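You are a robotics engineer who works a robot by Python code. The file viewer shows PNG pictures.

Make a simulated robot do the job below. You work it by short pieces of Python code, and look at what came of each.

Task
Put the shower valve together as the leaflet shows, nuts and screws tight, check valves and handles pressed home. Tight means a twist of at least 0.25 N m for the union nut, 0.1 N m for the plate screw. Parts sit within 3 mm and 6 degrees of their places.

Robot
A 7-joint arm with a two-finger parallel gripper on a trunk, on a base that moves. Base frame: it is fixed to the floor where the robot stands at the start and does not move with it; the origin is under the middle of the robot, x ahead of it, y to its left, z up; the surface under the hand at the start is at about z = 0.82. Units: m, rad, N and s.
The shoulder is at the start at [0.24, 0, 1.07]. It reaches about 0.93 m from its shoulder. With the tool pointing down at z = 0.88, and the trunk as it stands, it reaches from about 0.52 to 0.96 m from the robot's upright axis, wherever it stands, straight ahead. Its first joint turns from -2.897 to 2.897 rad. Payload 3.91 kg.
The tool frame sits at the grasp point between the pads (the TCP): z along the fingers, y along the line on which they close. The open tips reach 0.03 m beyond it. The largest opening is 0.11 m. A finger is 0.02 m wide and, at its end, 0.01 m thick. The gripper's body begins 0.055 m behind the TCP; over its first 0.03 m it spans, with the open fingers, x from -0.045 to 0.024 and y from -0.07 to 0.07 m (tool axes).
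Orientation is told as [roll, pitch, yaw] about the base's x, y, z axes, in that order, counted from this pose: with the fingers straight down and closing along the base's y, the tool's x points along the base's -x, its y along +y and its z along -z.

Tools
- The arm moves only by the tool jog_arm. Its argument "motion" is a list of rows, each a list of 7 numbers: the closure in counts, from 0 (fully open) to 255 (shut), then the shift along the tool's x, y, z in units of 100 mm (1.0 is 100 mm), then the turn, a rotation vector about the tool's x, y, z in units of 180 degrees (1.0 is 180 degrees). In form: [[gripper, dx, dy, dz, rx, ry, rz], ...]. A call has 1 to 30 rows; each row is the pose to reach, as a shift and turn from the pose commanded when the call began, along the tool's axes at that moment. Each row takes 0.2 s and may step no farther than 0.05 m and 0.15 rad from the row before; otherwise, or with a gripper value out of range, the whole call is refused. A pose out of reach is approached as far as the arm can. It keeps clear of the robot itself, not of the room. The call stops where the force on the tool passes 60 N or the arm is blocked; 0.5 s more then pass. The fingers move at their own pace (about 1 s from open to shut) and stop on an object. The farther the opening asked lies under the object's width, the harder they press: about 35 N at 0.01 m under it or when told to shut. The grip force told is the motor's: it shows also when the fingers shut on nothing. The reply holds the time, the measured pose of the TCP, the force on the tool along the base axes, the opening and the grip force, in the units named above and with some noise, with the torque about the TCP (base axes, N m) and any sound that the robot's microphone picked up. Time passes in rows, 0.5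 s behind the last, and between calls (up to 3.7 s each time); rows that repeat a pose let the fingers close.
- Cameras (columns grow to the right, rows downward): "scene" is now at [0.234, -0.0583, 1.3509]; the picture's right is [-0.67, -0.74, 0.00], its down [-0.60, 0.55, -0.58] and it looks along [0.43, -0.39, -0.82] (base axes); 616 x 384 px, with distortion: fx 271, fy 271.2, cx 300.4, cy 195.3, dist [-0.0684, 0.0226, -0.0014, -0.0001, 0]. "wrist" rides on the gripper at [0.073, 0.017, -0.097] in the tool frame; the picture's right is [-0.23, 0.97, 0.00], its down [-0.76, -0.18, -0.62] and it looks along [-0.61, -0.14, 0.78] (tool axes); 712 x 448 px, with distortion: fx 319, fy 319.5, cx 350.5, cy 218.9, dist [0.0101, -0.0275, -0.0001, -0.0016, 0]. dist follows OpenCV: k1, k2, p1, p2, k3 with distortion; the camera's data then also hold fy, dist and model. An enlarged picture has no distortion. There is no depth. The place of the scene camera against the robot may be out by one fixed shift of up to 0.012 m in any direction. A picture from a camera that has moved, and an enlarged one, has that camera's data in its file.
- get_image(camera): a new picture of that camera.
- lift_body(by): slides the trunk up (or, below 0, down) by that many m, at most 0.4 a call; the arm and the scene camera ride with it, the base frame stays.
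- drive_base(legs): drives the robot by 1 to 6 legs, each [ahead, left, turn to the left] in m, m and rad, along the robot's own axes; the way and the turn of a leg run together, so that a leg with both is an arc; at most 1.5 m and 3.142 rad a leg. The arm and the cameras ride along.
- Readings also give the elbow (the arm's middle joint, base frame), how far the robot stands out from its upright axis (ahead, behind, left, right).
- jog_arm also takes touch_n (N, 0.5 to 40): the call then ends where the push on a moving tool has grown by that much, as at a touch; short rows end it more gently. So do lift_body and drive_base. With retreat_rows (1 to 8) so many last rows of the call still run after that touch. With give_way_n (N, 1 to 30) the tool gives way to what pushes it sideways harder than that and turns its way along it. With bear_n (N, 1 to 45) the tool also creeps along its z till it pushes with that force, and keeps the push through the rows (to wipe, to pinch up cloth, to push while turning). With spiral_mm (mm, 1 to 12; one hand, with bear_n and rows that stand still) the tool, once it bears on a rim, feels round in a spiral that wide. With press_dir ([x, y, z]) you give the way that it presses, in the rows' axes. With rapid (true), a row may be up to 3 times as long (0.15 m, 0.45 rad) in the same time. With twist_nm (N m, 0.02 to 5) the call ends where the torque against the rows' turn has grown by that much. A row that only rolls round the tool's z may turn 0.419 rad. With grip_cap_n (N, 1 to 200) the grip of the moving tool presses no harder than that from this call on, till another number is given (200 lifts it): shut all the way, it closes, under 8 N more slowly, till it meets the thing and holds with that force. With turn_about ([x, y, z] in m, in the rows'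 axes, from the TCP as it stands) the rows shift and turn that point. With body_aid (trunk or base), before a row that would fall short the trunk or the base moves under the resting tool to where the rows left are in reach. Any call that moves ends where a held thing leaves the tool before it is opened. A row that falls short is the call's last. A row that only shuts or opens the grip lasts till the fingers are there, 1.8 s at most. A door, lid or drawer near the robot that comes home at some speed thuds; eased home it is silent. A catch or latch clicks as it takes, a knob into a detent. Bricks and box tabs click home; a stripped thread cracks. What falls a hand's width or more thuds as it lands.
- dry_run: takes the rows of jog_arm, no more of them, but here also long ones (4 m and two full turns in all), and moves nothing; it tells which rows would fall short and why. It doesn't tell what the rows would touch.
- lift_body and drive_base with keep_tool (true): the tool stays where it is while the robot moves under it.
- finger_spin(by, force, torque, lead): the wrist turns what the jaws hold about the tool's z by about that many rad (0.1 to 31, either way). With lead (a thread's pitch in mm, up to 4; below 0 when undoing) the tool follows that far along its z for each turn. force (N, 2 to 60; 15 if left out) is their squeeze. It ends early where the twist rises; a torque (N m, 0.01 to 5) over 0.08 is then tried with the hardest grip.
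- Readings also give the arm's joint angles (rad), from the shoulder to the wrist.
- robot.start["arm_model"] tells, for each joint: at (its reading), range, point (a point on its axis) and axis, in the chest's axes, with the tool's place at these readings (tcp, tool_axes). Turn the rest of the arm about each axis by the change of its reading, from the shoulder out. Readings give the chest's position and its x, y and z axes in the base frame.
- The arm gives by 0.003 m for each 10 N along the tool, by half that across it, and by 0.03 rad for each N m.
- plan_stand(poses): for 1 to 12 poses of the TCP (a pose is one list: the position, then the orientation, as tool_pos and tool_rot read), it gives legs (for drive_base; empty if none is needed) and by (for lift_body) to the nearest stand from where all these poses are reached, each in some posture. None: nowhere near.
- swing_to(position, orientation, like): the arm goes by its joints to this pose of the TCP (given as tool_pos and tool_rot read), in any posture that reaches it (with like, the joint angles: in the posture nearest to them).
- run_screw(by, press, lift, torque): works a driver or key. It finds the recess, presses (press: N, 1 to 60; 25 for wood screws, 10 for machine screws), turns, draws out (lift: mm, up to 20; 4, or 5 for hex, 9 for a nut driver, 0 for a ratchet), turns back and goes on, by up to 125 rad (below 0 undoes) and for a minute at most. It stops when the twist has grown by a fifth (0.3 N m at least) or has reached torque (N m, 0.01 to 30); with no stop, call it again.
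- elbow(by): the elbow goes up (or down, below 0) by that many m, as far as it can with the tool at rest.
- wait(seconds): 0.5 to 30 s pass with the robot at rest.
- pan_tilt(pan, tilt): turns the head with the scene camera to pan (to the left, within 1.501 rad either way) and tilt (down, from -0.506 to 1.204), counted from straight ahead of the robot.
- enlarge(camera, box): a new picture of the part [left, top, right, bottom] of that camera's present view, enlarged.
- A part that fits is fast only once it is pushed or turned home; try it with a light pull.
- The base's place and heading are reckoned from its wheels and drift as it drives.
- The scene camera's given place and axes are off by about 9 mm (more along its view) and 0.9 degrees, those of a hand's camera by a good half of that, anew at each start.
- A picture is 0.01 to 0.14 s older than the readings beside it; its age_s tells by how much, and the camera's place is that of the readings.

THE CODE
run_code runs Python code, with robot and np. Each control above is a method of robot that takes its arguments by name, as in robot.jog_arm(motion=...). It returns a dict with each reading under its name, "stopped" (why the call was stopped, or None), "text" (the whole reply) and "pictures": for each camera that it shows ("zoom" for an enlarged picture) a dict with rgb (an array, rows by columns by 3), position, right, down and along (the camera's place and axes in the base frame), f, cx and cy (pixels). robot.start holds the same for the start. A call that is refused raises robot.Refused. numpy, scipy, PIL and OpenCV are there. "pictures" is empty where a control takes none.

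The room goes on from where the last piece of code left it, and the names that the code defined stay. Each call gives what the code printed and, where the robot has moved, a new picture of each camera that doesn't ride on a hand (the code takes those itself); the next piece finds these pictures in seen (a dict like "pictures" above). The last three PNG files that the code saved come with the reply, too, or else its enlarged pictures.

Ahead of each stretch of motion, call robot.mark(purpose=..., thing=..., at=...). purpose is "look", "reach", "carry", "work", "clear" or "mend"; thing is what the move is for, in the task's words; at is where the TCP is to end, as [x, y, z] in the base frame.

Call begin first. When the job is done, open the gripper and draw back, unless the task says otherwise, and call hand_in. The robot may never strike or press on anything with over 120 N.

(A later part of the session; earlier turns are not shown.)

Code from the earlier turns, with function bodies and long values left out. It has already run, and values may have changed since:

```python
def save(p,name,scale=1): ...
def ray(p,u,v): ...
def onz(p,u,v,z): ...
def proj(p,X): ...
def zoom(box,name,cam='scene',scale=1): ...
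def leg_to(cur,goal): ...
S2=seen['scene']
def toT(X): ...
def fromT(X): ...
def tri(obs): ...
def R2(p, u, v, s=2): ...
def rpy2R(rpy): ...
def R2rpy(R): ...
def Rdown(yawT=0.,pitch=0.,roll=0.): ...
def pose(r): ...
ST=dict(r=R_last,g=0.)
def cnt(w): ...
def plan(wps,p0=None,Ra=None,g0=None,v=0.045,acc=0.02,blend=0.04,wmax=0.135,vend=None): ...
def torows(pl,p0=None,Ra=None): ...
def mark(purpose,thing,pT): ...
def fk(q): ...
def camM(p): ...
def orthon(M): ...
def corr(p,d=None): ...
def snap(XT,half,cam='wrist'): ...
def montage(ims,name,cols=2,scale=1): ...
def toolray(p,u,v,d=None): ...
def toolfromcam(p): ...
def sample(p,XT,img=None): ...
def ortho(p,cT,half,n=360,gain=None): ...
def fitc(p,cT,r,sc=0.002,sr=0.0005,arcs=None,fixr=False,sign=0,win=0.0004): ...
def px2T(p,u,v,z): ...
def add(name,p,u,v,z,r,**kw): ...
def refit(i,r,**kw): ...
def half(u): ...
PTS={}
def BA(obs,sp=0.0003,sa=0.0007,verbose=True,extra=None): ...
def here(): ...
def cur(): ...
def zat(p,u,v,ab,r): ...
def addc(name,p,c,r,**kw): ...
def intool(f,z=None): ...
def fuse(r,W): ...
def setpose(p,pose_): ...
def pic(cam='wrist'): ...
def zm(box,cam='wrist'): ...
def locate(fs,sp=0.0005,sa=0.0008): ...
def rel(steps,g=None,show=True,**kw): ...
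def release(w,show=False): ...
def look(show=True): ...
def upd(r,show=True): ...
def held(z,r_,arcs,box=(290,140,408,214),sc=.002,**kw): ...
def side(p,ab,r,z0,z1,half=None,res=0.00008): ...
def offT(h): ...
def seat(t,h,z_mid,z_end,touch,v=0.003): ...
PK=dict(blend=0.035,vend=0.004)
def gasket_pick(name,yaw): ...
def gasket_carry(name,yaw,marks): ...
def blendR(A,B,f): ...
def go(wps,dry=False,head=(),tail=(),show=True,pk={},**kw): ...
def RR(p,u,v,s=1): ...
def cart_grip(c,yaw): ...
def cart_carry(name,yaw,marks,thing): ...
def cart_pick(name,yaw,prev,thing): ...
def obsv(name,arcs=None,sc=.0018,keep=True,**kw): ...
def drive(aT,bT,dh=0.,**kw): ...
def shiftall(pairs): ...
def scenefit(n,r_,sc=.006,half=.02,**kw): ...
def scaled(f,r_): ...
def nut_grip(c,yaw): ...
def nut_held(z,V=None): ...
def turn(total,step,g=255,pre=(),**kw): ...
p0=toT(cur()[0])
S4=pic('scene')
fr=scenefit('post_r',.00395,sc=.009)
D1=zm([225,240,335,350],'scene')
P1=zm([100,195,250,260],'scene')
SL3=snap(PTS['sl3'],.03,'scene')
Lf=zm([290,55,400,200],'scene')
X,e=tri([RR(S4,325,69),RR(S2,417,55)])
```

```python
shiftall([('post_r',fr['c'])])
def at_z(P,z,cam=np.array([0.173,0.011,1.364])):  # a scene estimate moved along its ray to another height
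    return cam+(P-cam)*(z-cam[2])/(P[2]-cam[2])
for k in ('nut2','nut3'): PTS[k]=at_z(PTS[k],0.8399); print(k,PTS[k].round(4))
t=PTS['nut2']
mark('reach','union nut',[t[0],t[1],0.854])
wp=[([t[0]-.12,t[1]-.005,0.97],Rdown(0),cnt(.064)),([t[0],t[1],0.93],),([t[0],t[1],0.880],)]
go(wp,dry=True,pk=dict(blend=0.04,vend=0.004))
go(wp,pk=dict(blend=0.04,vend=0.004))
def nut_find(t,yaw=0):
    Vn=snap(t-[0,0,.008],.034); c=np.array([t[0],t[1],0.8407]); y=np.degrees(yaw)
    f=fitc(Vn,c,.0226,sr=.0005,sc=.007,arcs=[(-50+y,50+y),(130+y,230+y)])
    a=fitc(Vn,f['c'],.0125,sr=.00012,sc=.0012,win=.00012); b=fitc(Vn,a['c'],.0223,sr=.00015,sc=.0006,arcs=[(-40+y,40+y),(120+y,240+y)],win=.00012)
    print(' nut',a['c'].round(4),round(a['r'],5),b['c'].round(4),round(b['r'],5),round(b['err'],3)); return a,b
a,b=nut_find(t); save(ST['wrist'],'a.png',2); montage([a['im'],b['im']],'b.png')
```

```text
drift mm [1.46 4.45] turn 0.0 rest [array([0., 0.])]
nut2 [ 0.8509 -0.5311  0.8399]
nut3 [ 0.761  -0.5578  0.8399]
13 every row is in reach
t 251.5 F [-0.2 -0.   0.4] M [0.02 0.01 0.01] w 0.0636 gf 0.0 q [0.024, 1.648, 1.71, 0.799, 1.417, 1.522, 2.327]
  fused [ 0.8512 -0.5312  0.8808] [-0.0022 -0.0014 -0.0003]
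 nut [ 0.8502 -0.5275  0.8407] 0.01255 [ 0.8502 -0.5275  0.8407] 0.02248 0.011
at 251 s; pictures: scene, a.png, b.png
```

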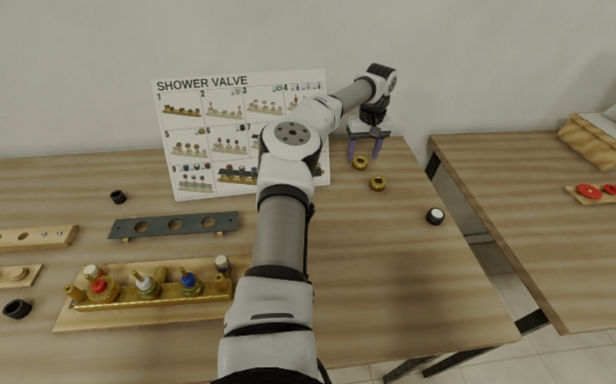

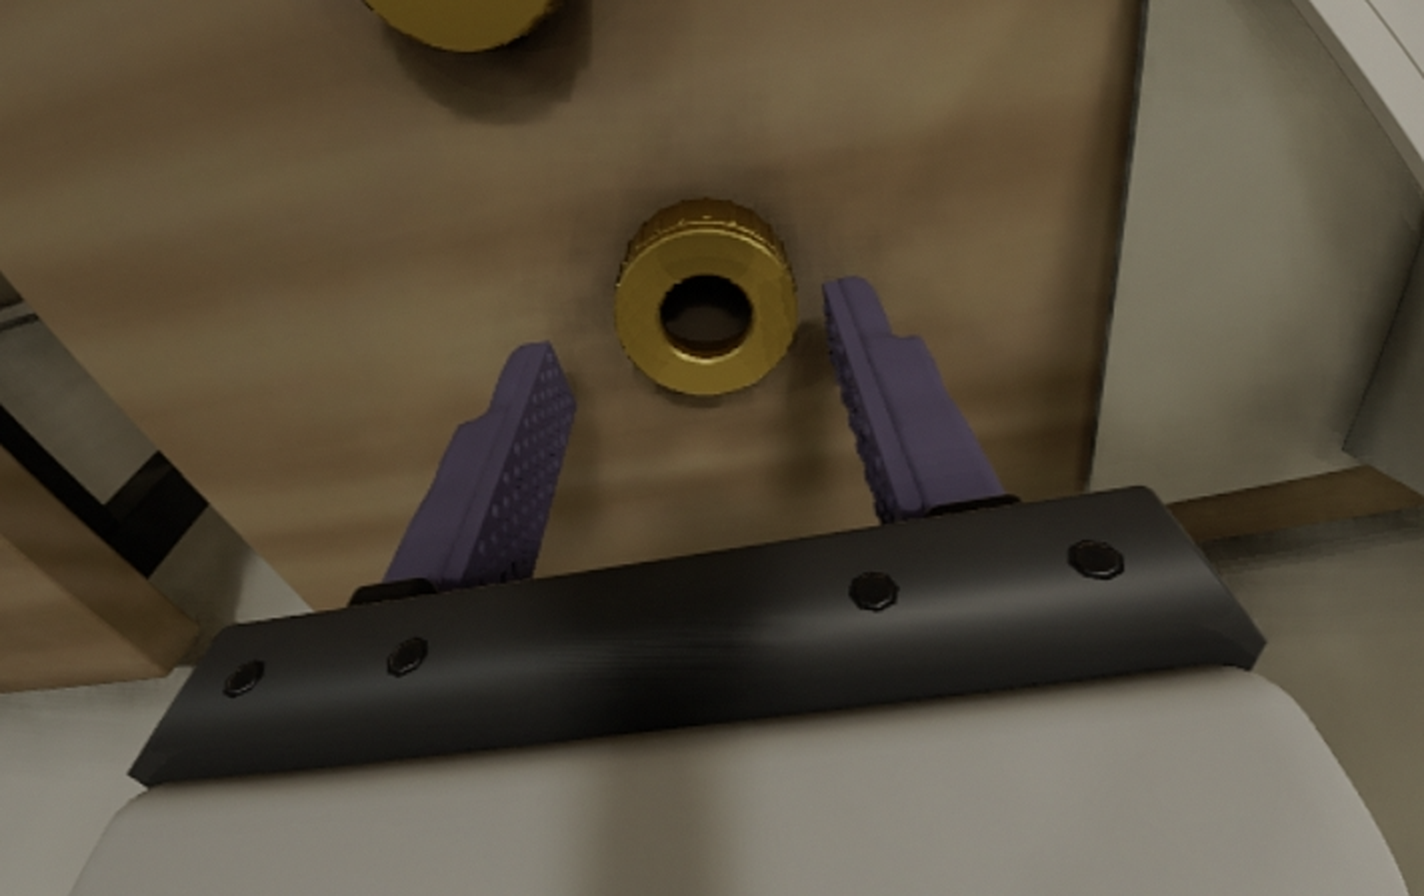

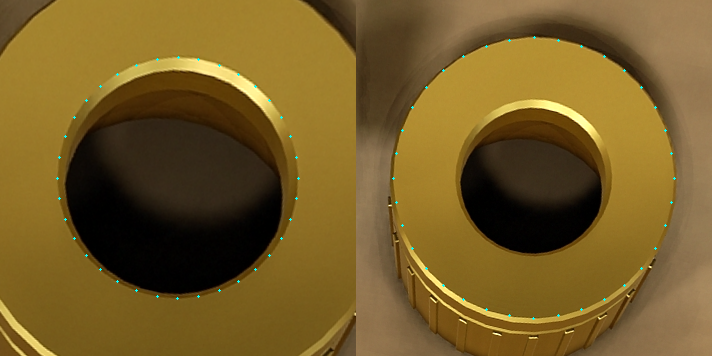

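```python
def nut_grip(c):
    r=go([([c[0],c[1],0.854],None,cnt(0.058))],tail=(cnt(0.034),),pk=dict(acc=0.008,vend=0.003))
    assert 0.042<r['gripper_width']<0.048
    a,b=nut_held(toT(cur()[0])[2]-0.8413); return a,b
a,b=nut_grip([0.8498,-0.5277]); hn=(intool(b,.0223)+intool(a,.0125))/2; print(hn)
t=PTS['boss_c']; p0=toT(cur()[0])
mark('carry','union nut',[t[0],t[1],0.913])
go([([p0[0]-.003,p0[1],0.93],),([0.70,-0.50,1.005],),([t[0],t[1],1.005],Rdown(0.3)),([t[0],t[1],0.950],)],pk=PK)
fs=[obsv('post_l',sc=.003),obsv('post_r',sc=.003)]
save(ST['wrist'],'a.png',2); montage([x['im'] for x in [a,b]+fs],'b.png',4)
```

```text
t 253.1 F [-0.1 -0.2  0. ] M [ 0.01 -0.   -0.02] w 0.0458 gf 34.9 q [0.01, 1.614, 1.726, 0.822, 1.433, 1.487, 2.316]
  fused [ 0.8497 -0.5285  0.8538] [-0.     -0.0007  0.0003]
  nut inner 0.01244 [-0.     -0.0002  0.0125] 0.012 outer 0.0223 [ 0.     -0.0002  0.0125] 0.01
[-0.00017658 -0.00021778  0.01273235]
t 257.6 F [ 0.1  0.5 -1.2] M [ 0.03 -0.   -0.02] w 0.0458 gf 35.1 q [-1.866, 1.695, 1.386, 2.286, 1.361, 1.627, 2.403]
  fused [ 0.4899 -0.0178  0.949 ] [ 0.004  -0.004   0.2999]
post_l d(mm) [-1.15  0.47  0.  ] r 4.06 err 0.014
post_r d(mm) [-0.92  0.86  0.  ] r 4.04 err 0.016
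at 258 s; pictures: scene, a.png, b.png
```

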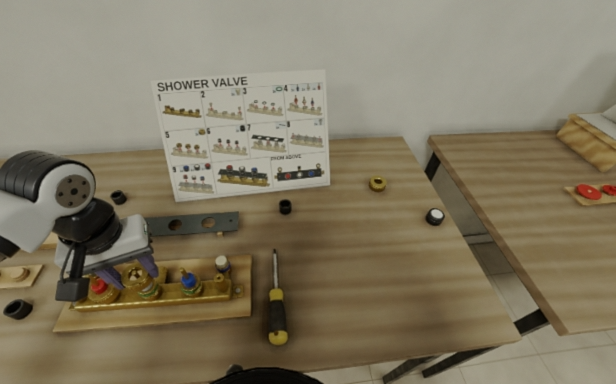

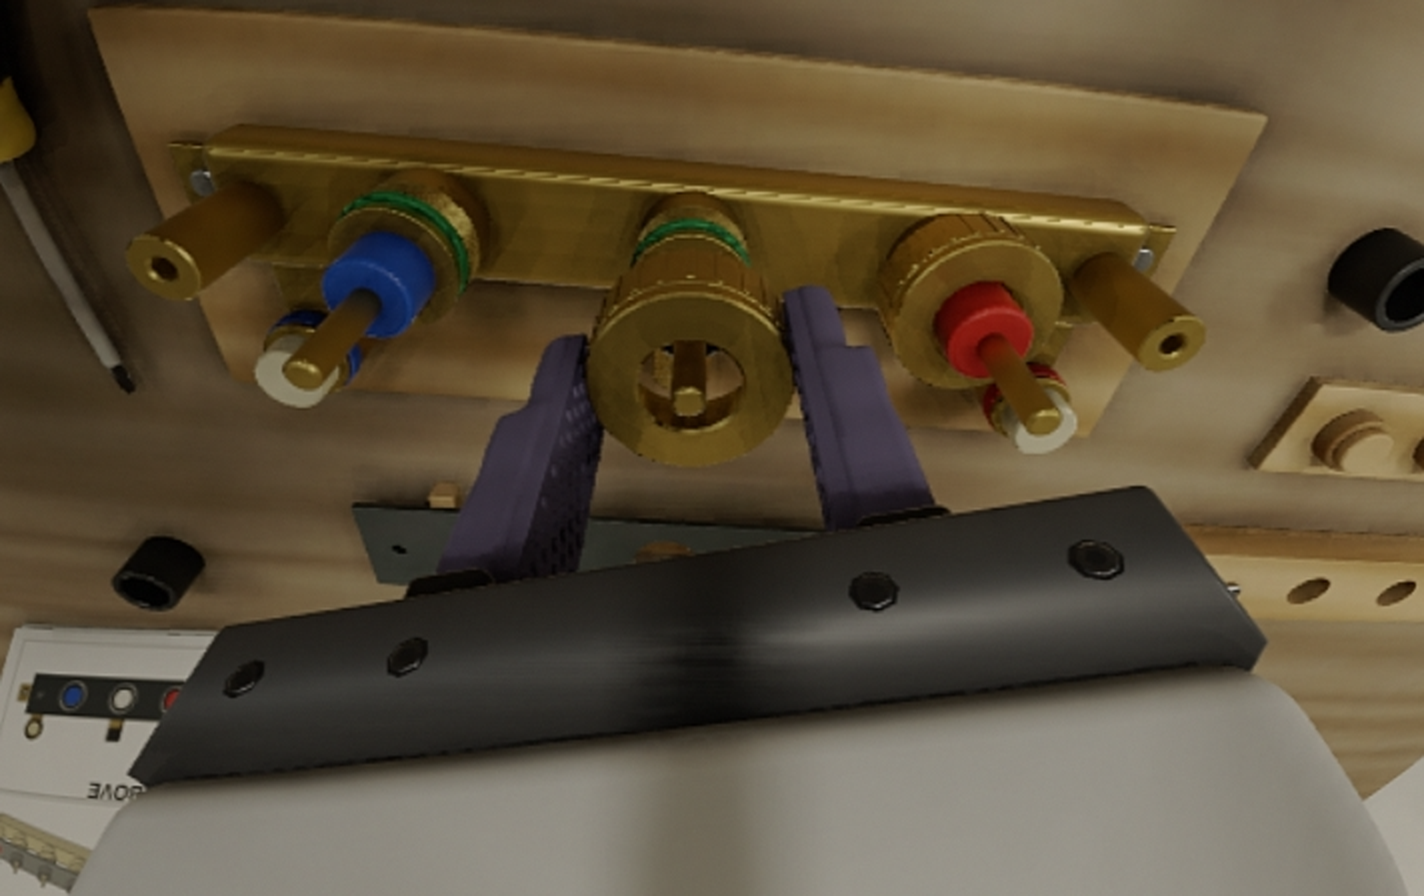

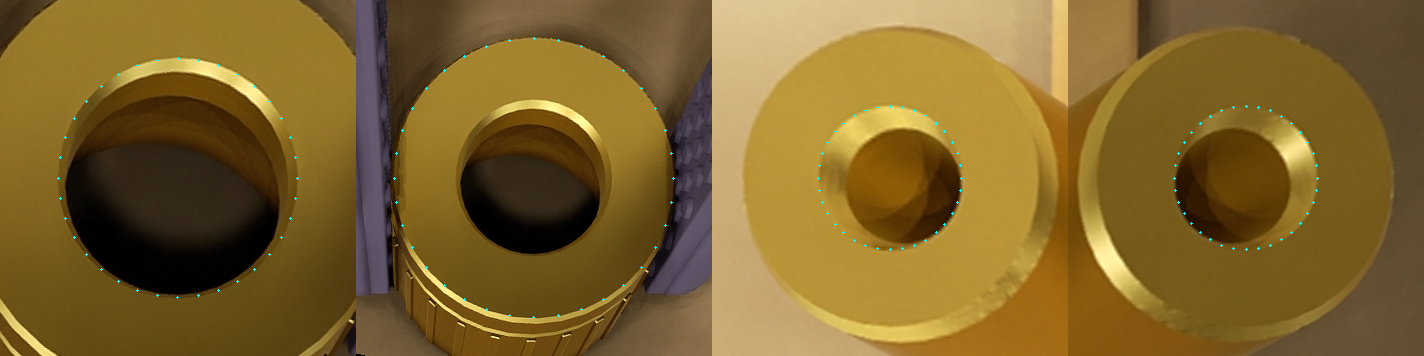

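```python
shiftall([(f['name'],f['c']) for f in fs]); locate(fs); t=PTS['boss_c']
print('nut - boss',(toT(cur()[0])+offT(hn)-t).round(4))
r=seat(t+[-0.0001,0.0001,0],hn,0.940,0.907,7,v=0.004)
fs=[obsv('post_l',keep=False),obsv('post_r',keep=False)]; locate(fs)
d=toT(cur()[0])+offT(hn)-t; print('nut - boss',d.round(4))
save(zm([255,110,443,255]),'a.png',2)
```

```text
drift mm [-1.04  0.67] turn 0.0008 rest [array([0. , 0.2]), array([-0. , -0.2])]
  located [ 0.4898 -0.0178  0.9493] shift mm [-0.11 -0.01  0.21] cost 0.2
nut - boss [0.0001 0.0001 0.0524]
t 260.5 F [ 0.6 -0.   0.4] M [-0.06 -0.01  0.01] w 0.0458 gf 35.2 q [-1.866, 1.651, 1.478, 2.306, 1.454, 1.583, 2.396]
   > stopped in row 11: the force on the tool changed by as much as was asked; the commanded pose now lies on the row's line, as far along as the tool got
  fused [ 0.4905 -0.0186  0.9115] [ 0.0029 -0.0044  0.2996]
post_l d(mm) [ 0.31 -1.12  0.  ] r 4.06 err 0.009
post_r d(mm) [0.19 0.13 0.  ] r 4.06 err 0.011
  located [ 0.4899 -0.0181  0.912 ] shift mm [-0.59  0.48  0.51] cost 3.4
nut - boss [ 0.0002 -0.0003  0.0152]
at 261 s; pictures: scene, a.png
```

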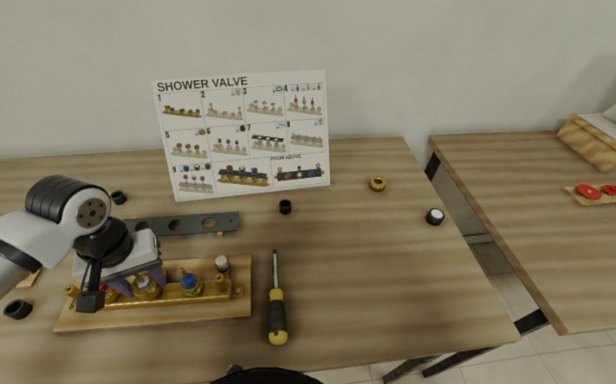

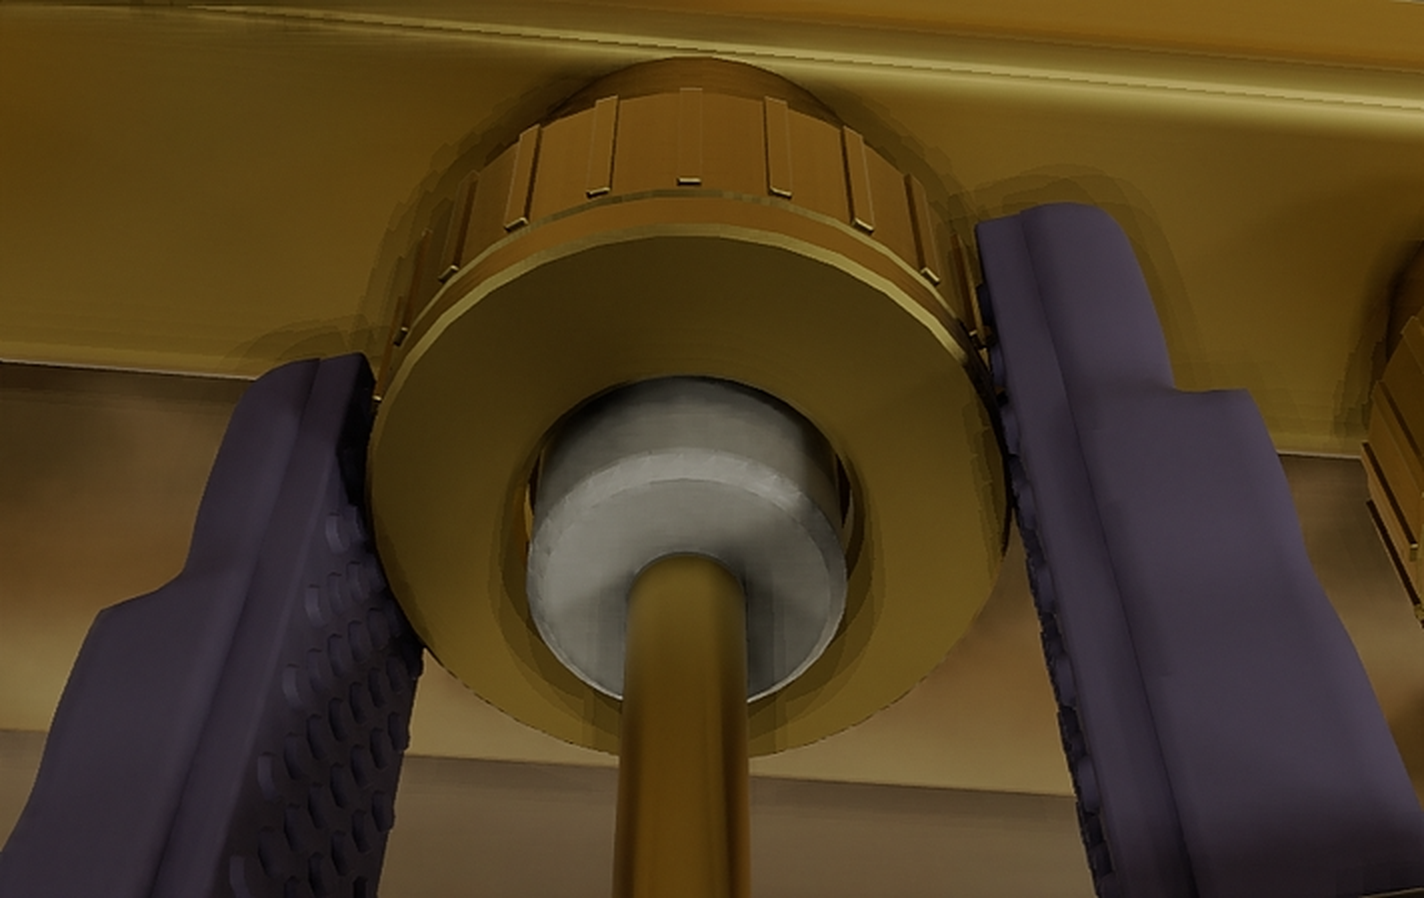

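```python
mark('work','union nut',toT(cur()[0])-[0,0,.0048])
r=robot.finger_spin(by=24,force=35,torque=0.4,lead=1.5); upd(r); look(); ST['Rc']=cur()[1]; ST['g']=cnt(r['gripper_width'])
print('stopped:',r['stopped'])
a,b=nut_held(.0135); print(scaled(b,.0223))
save(ST['wrist'],'a.png',2)
```

```text
t 322.6 F [-0.4  0.8  0.8] M [ 0.02 -0.02  0.02] w 0.0689 gf 0.0 q [-1.866, 1.625, 1.473, 2.3, 1.457, 1.604, 2.468]
   > mean force: [-0.23, -0.04, -0.1]
   > fingers rolled: 15.882
   > strokes: 6
  fused [ 0.4899 -0.0179  0.907 ] [-0.0083  0.0023  0.2341]
stopped: None
  nut inner 0.01241 [-0.0018 -0.001   0.0135] 0.023 outer 0.02231 [-0.0014 -0.0005  0.0135] 0.018
[ 0.49130249 -0.01821606  0.89357018]
at 323 s; pictures: scene, a.png
```

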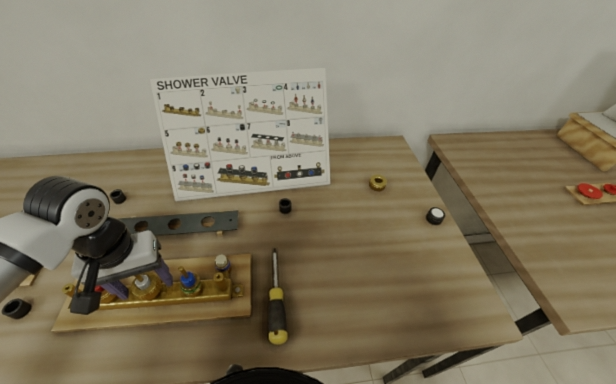

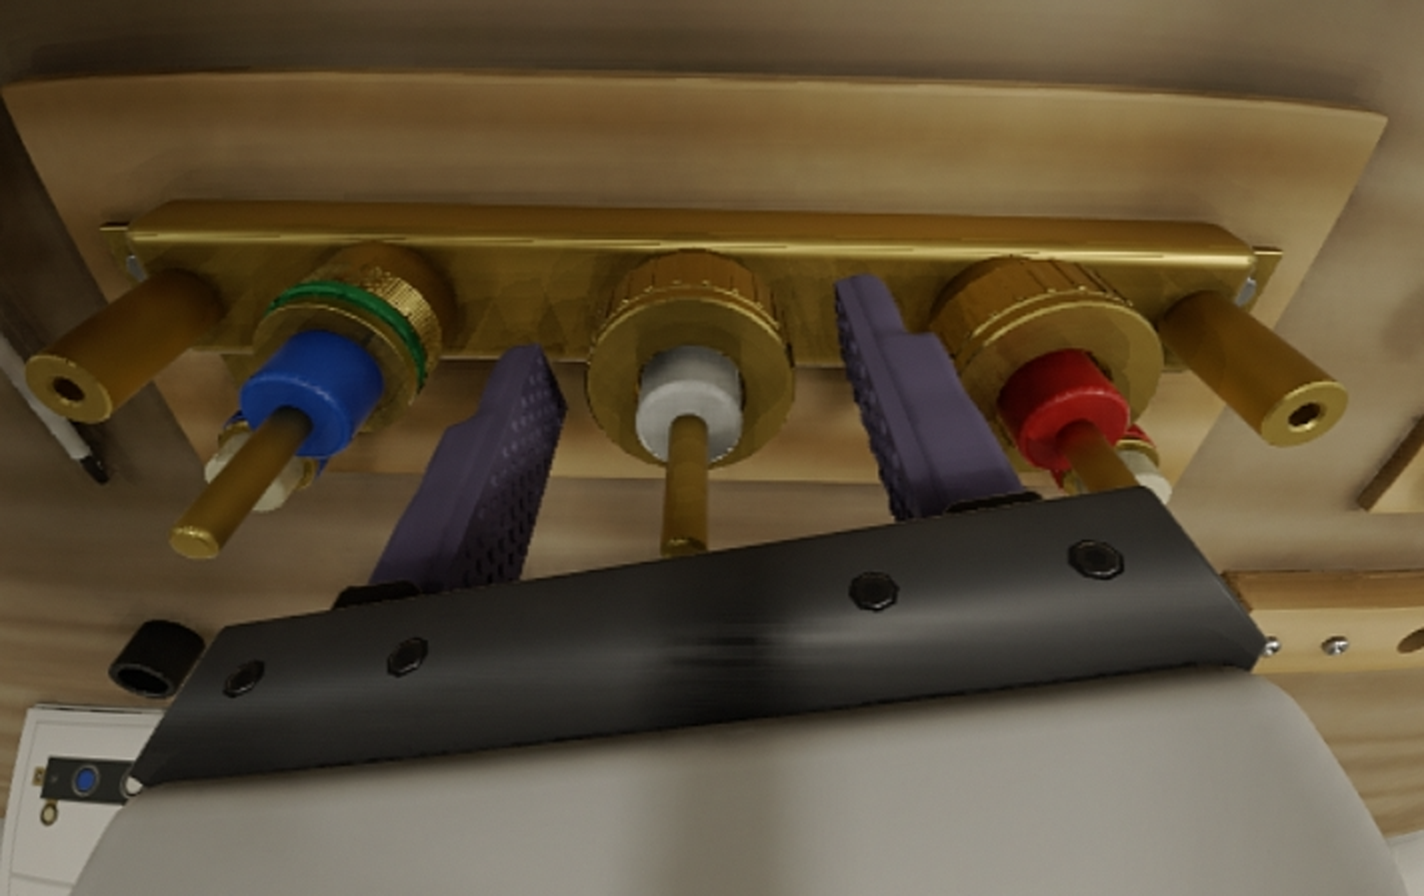

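```python
fs=[obsv('post_l',keep=False),obsv('post_r',keep=False)]; locate(fs); print('nut top',(toT(cur()[0])+offT(intool(b,.0223))).round(4))
r=robot.finger_spin(by=6,force=35,torque=0.4,lead=1.5); upd(r); look(); ST['Rc']=cur()[1]; ST['g']=cnt(r['gripper_width'])
print('stopped:',r['stopped'])
a,b=nut_held(.0135); print(scaled(b,.0223))
save(ST['wrist'],'a.png',2)
```

```text
post_l d(mm) [0.24 0.08 0.  ] r 4.07 err 0.009
post_r d(mm) [ 0.47 -0.18  0.  ] r 4.07 err 0.012
  located [ 0.4896 -0.0179  0.9069] shift mm [-0.27 -0.02 -0.11] cost 0.8
nut top [ 0.491  -0.0182  0.8935]
t 348.6 F [ 0.3 -0.9  0.1] M [ 0.03  0.01 -0.02] w 0.0674 gf 0.1 q [-1.869, 1.7, 1.504, 2.302, 1.424, 1.534, 2.196]
   > mean force: [0.06, -0.02, 0.12]
   > fingers rolled: 6.004
   > strokes: 3
  fused [ 0.4896 -0.0202  0.9052] [-0.0042  0.0051  0.5106]
stopped: None
  nut inner 0.01244 [-0.0025 -0.0004  0.0135] 0.027 outer 0.02233 [-0.0021  0.0001  0.0135] 0.027
[ 0.49122826 -0.01913573  0.89180145]
at 349 s; pictures: scene, a.png
```

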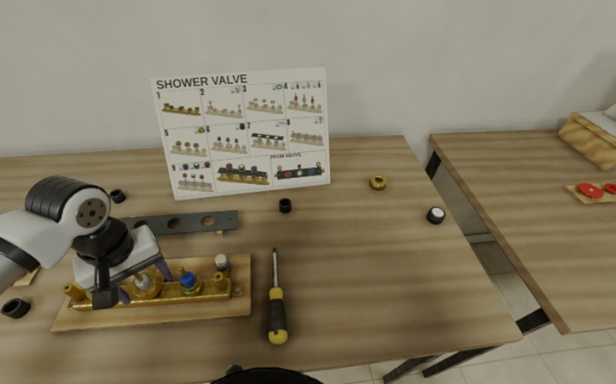

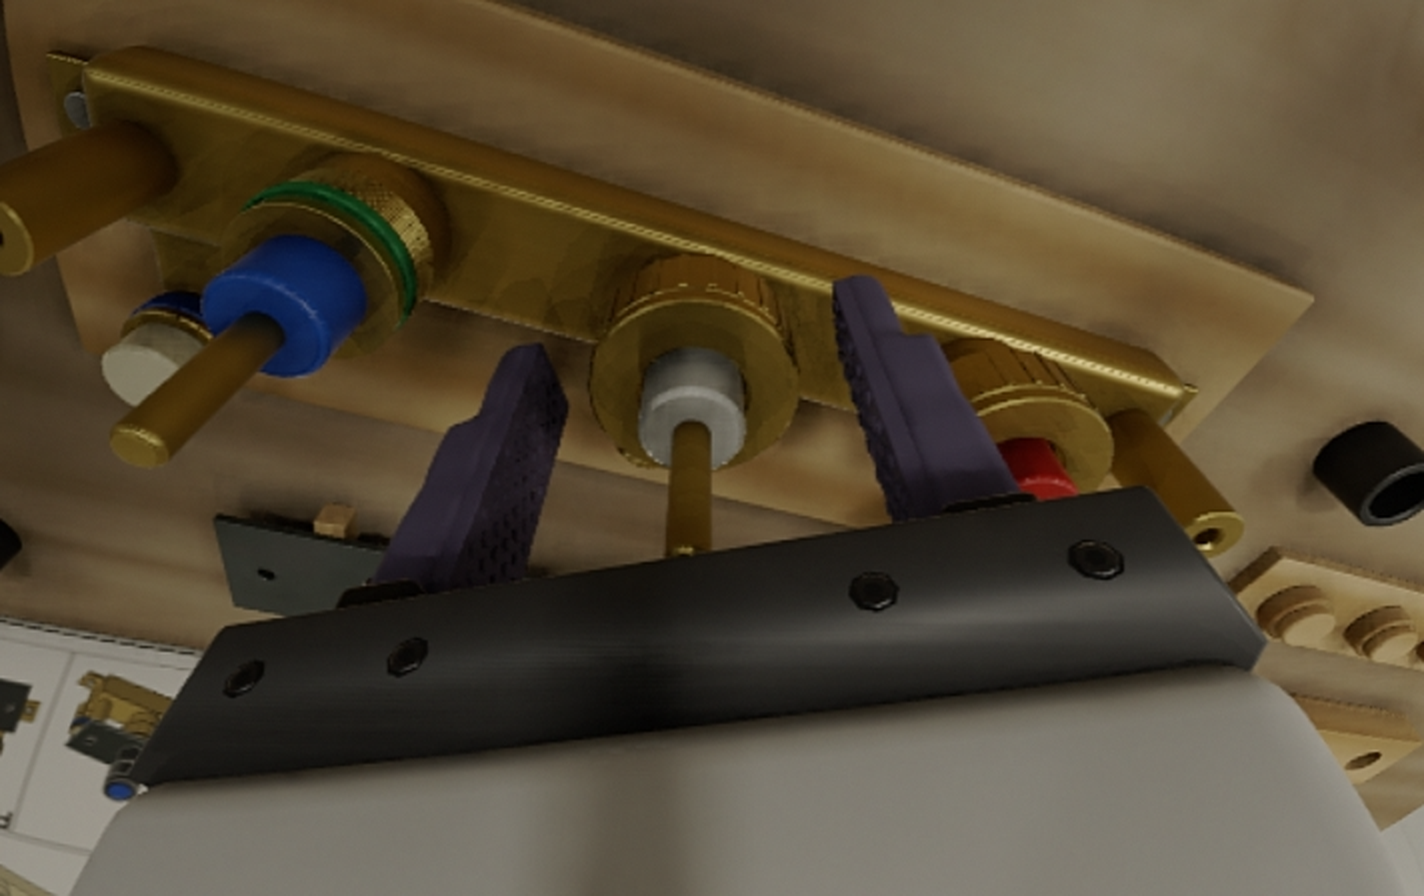

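```python
fs=[obsv('post_l',keep=False,arcs=[(0,360)])]; 
Vb=zm([255,110,443,255]); pb=toT(cur()[0])
tc=toT(cur()[0])+offT(intool(b,.0223))
o=toT(corr(b['p'])['position']); dvec=b['c']-o; s=((PTS['boss_c']-o)[:2]@dvec[:2])/(dvec[:2]@dvec[:2]); print('top on the axis',(o+dvec*s).round(4), 'r',b['r']*s)
print('tool - boss',(pb-PTS['boss_c']).round(4))
r=go([([PTS['boss_c'][0]+.0003,PTS['boss_c'][1]-.0008,0.907],None,cnt(0.06))],tail=(255,),pk=dict(acc=0.005))
V_a=zm([255,110,443,255])
r=turn(0.65,0.025,twist_nm=0.4)
V_b=zm([255,110,443,255]); montage([V_a,V_b],'a.png',2)
```

```text
post_l d(mm) [ 0.19 -1.02  0.  ] r 4.05 err 0.012
top on the axis [ 0.4904 -0.0194  0.8931] r 0.02205207455707219
tool - boss [-0.0004 -0.0022  0.021 ]
t 350.0 F [-0.6  0.4  0.9] M [-0.21 -0.19 -0.07] w 0.0446 gf 34.9 q [-1.868, 1.702, 1.501, 2.295, 1.421, 1.536, 2.199]
  fused [ 0.4913 -0.0185  0.9066] [-0.0037  0.0051  0.5119]
t 355.1 F [-0.2 -0.8  0.3] M [ 0.01 -0.07 -0.05] w 0.0446 gf 35.0 q [-1.866, 1.686, 1.494, 2.297, 1.428, 1.552, 2.464]
   > stopped in row 12: the torque grew by the amount asked; the commanded pose is now the measured one
  fused [ 0.4919 -0.0193  0.9065] [-0.005   0.0038  0.2422]
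at 355 s; pictures: scene, a.png
```

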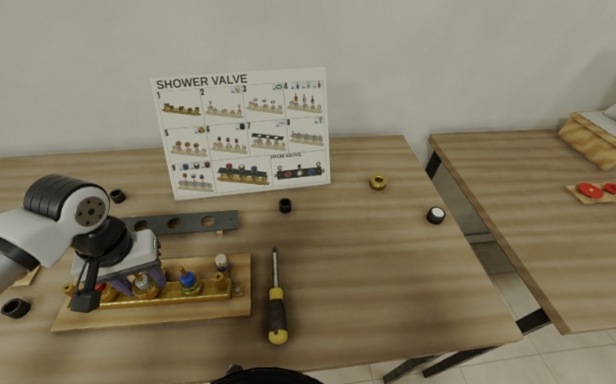

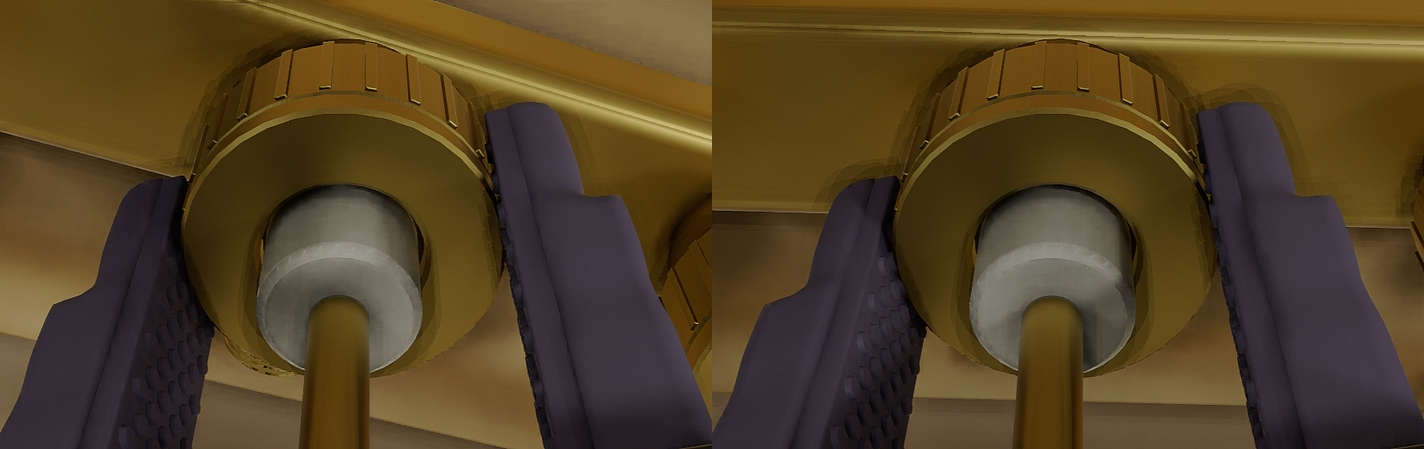

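```python
r=turn(0.10,0.025,twist_nm=0.55)
V_c=zm([255,110,443,255]); montage([V_b,V_c],'a.png',2)
```

```text
t 356.7 F [0.3 0.2 0.4] M [ 0.04 -0.06 -0.14] w 0.0446 gf 34.7 q [-1.864, 1.682, 1.494, 2.295, 1.429, 1.555, 2.525]
   > stopped in row 4: the torque grew by the amount asked; the commanded pose is now the measured one
  fused [ 0.4918 -0.0192  0.9063] [-0.0052  0.0053  0.1815]
at 357 s; pictures: scene, a.png
```

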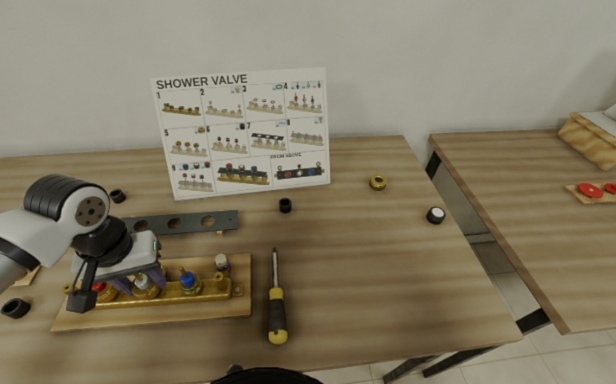

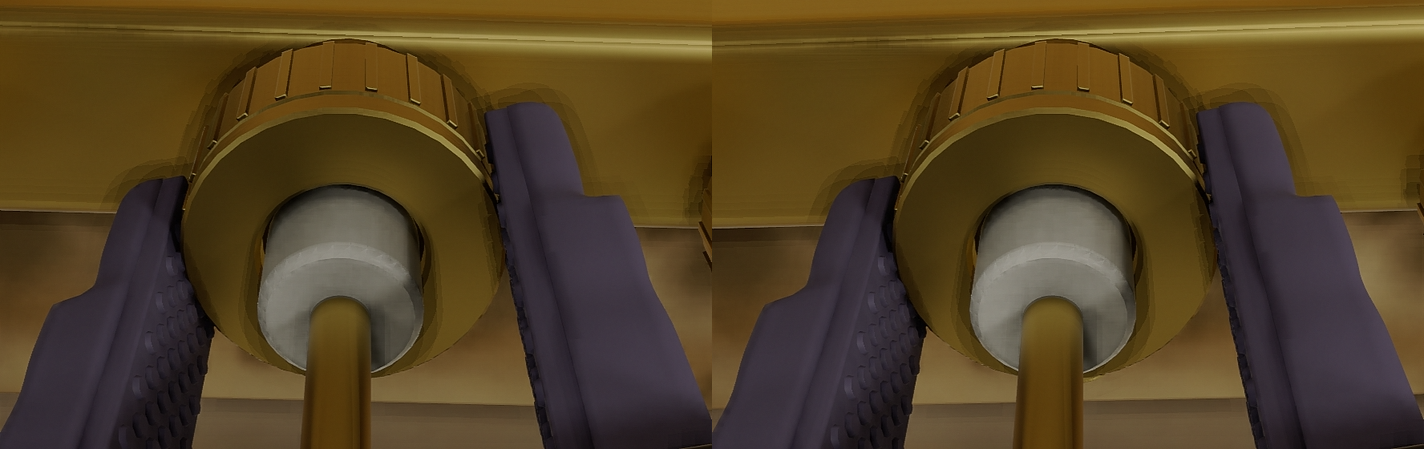

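```python
p0=toT(cur()[0]); t=PTS['nut3']+[-.001,.003,0]
mark('clear','union nut',[p0[0],p0[1],0.99]); release(0.060); ST['Rc']=cur()[1]
mark('reach','union nut',[t[0],t[1],0.854])
go([([p0[0],p0[1],1.005],),([t[0]-.01,t[1]+.01,0.97],Rdown(0),cnt(.064)),([t[0],t[1],0.880],)],pk=dict(blend=0.03,vend=0.004))
a,b=nut_find(t); save(ST['wrist'],'a.png',2); montage([a['im'],b['im']],'b.png')
```

```text
> mean force: [0.17, 0.24, 0.24]
t 361.8 F [-0.7  0.8 -0.3] M [0.04 0.   0.02] w 0.0634 gf 0.1 q [-0.119, 1.716, 1.723, 1.276, 1.388, 1.473, 2.0]
  fused [ 0.7613 -0.553   0.8809] [0.0031 0.0014 0.0037]
 nut [ 0.7613 -0.5553  0.8407] 0.01255 [ 0.7613 -0.5553  0.8407] 0.02248 0.012
at 362 s; pictures: scene, a.png, b.png
```

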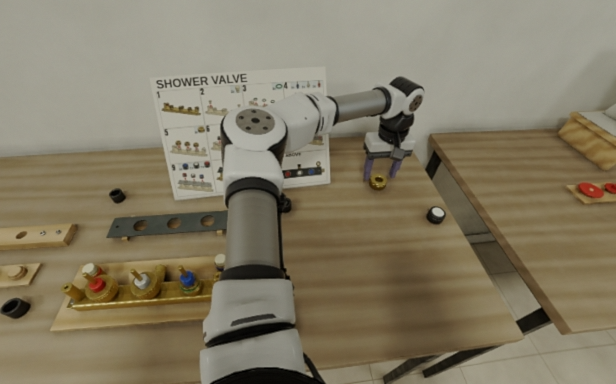

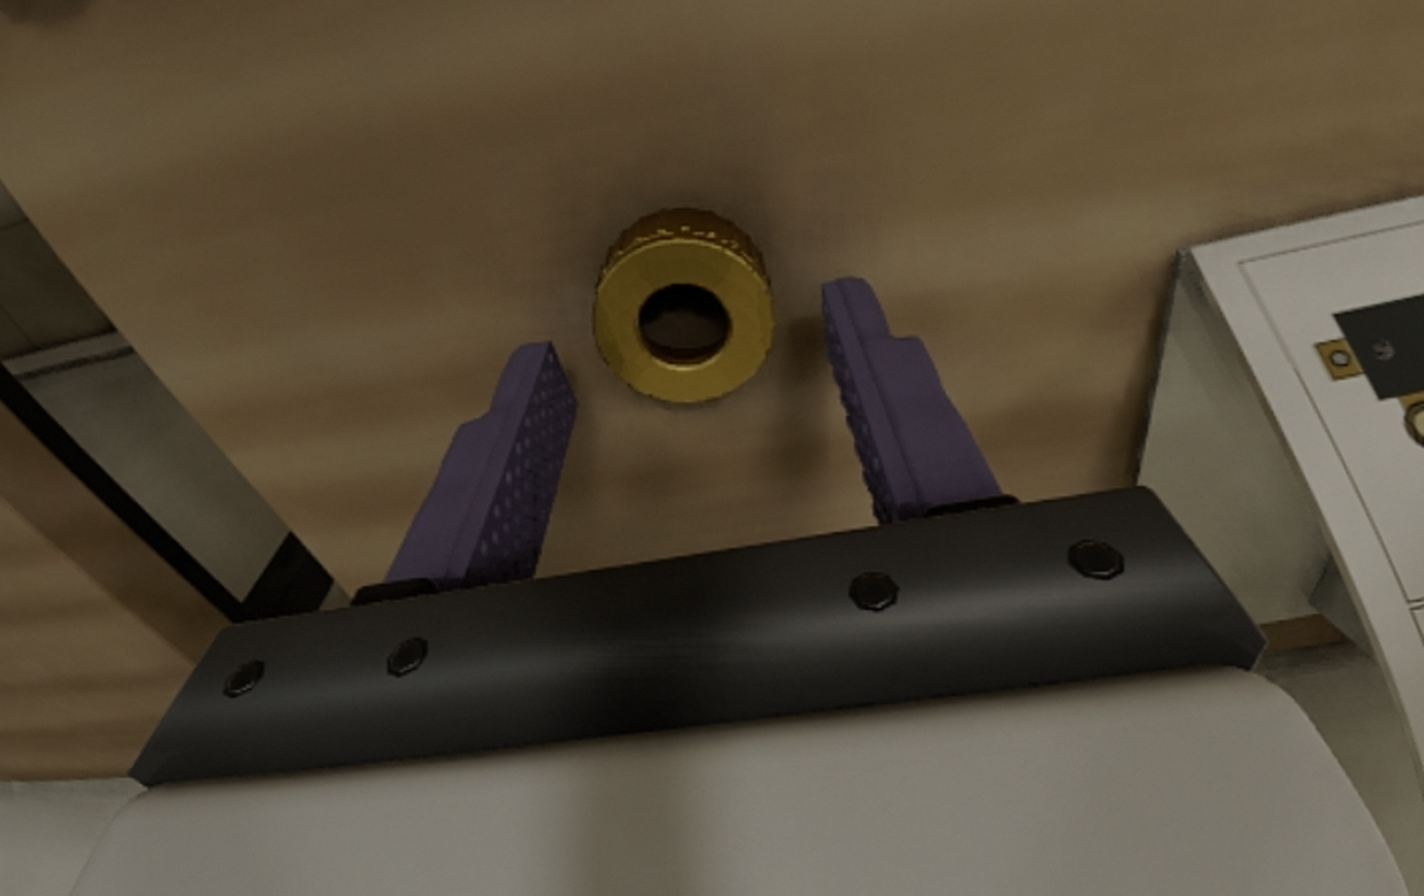

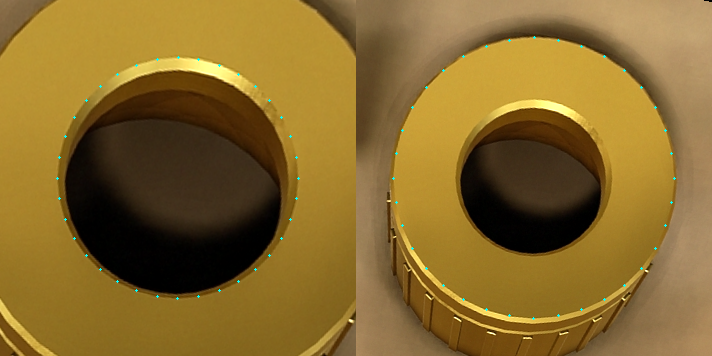

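```python
a,b=nut_grip([0.7609,-0.5553]); hn=(intool(b,.0223)+intool(a,.0125))/2; print(hn)
t=PTS['boss_r']; p0=toT(cur()[0])
mark('carry','union nut',[t[0],t[1],0.913])
go([([p0[0]-.003,p0[1],0.93],),([0.66,-0.42,1.005],),([t[0],t[1],1.005],Rdown(0.3)),([t[0],t[1],0.950],)],pk=PK)
fs=[x for x in [obsv('post_l',sc=.003),obsv('post_r',sc=.003)] if x]
save(ST['wrist'],'a.png',2); montage([x['im'] for x in [a,b]+fs],'b.png',4); print(ST['r']['robot x, y, heading'])
```

```text
t 363.9 F [0.7 0.3 0.3] M [ 0.06 -0.01 -0.01] w 0.045 gf 34.9 q [-0.112, 1.681, 1.747, 1.278, 1.414, 1.438, 1.991]
  fused [ 0.7596 -0.555   0.853 ] [0.0032 0.0006 0.0039]
  nut inner 0.01242 [-0.0006 -0.      0.0117] 0.012 outer 0.02226 [-0.0006 -0.0001  0.0117] 0.01
[-0.00090496 -0.00013737  0.01215912]
t 367.9 F [ 0.5 -0.9 -1. ] M [ 0.03 -0.01 -0.01] w 0.045 gf 34.8 q [-1.73, 1.642, 1.314, 2.423, 1.326, 1.686, 2.124]
  fused [ 0.488  -0.0988  0.9502] [0.0012 0.0035 0.3008]
post_l d(mm) [ 0.08 -0.79  0.  ] r 4.06 err 0.01
post_r d(mm) [ 0.27 -0.84  0.  ] r 4.08 err 0.007
[-0.1632, -0.1903, -0.631]
at 368 s; pictures: scene, a.png, b.png
```

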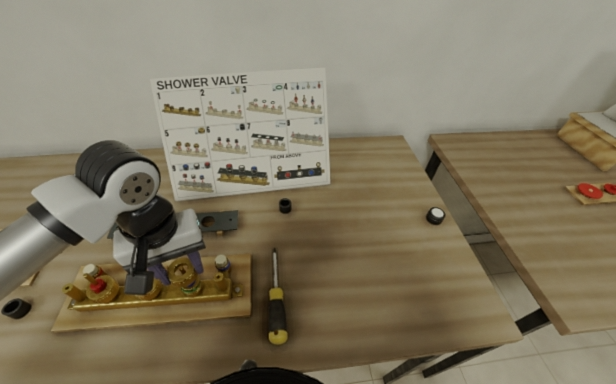

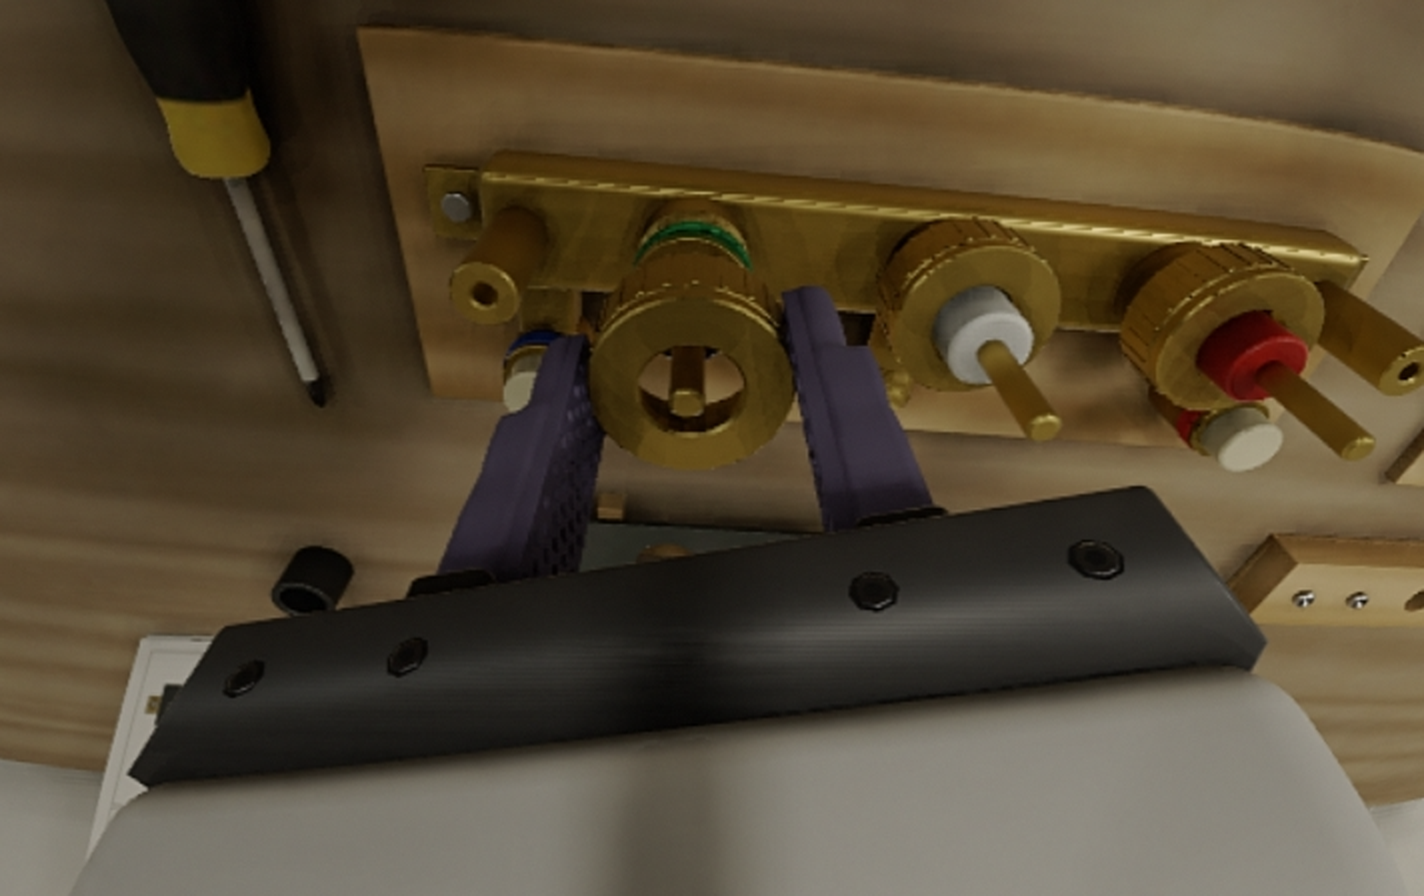

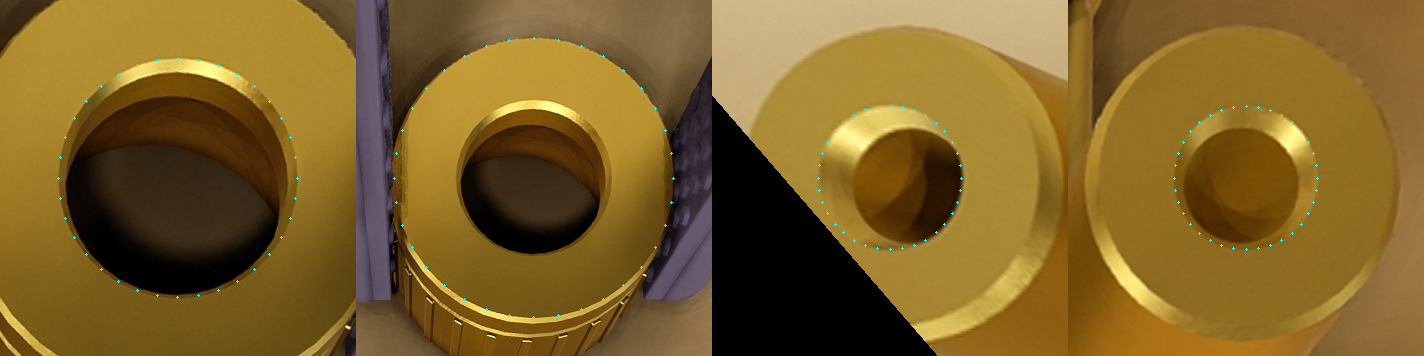

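```python
shiftall([(f['name'],(f['c']+PTS[f['name']])/2) for f in fs]); locate(fs); t=PTS['boss_r']
print('nut - boss',(toT(cur()[0])+offT(hn)-t).round(4))
r=seat(t+[-0.0001,0.0001,0],hn,0.940,0.906,7,v=0.004)
fs=[obsv('post_r',keep=False)]; locate(fs)
d=toT(cur()[0])+offT(hn)-t; print('nut - boss',d.round(4))
save(zm([255,110,443,255]),'a.png',2)
```

```text
drift mm [ 0.09 -0.41] turn 0.0004 rest [array([-0.  , -0.01]), array([0.  , 0.01])]
  located [ 0.4879 -0.0984  0.9502] shift mm [-0.08  0.38 -0.05] cost 0.7
nut - boss [-0.0005  0.0002  0.0539]
t 370.9 F [-1.3 -0.6  0.3] M [-0.01 -0.06 -0.01] w 0.0448 gf 35.3 q [-1.735, 1.599, 1.426, 2.447, 1.44, 1.644, 2.122]
   > stopped in row 12: the force on the tool changed by as much as was asked; the commanded pose now lies on the row's line, as far along as the tool got
  fused [ 0.4891 -0.0988  0.912 ] [0.001  0.0016 0.3002]
post_r d(mm) [ 0.86 -0.3   0.  ] r 4.07 err 0.019
  located [ 0.4886 -0.0987  0.9116] shift mm [-0.53  0.1  -0.41] cost 1.9
nut - boss [ 0.0002 -0.0001  0.0153]
at 371 s; pictures: scene, a.png
```

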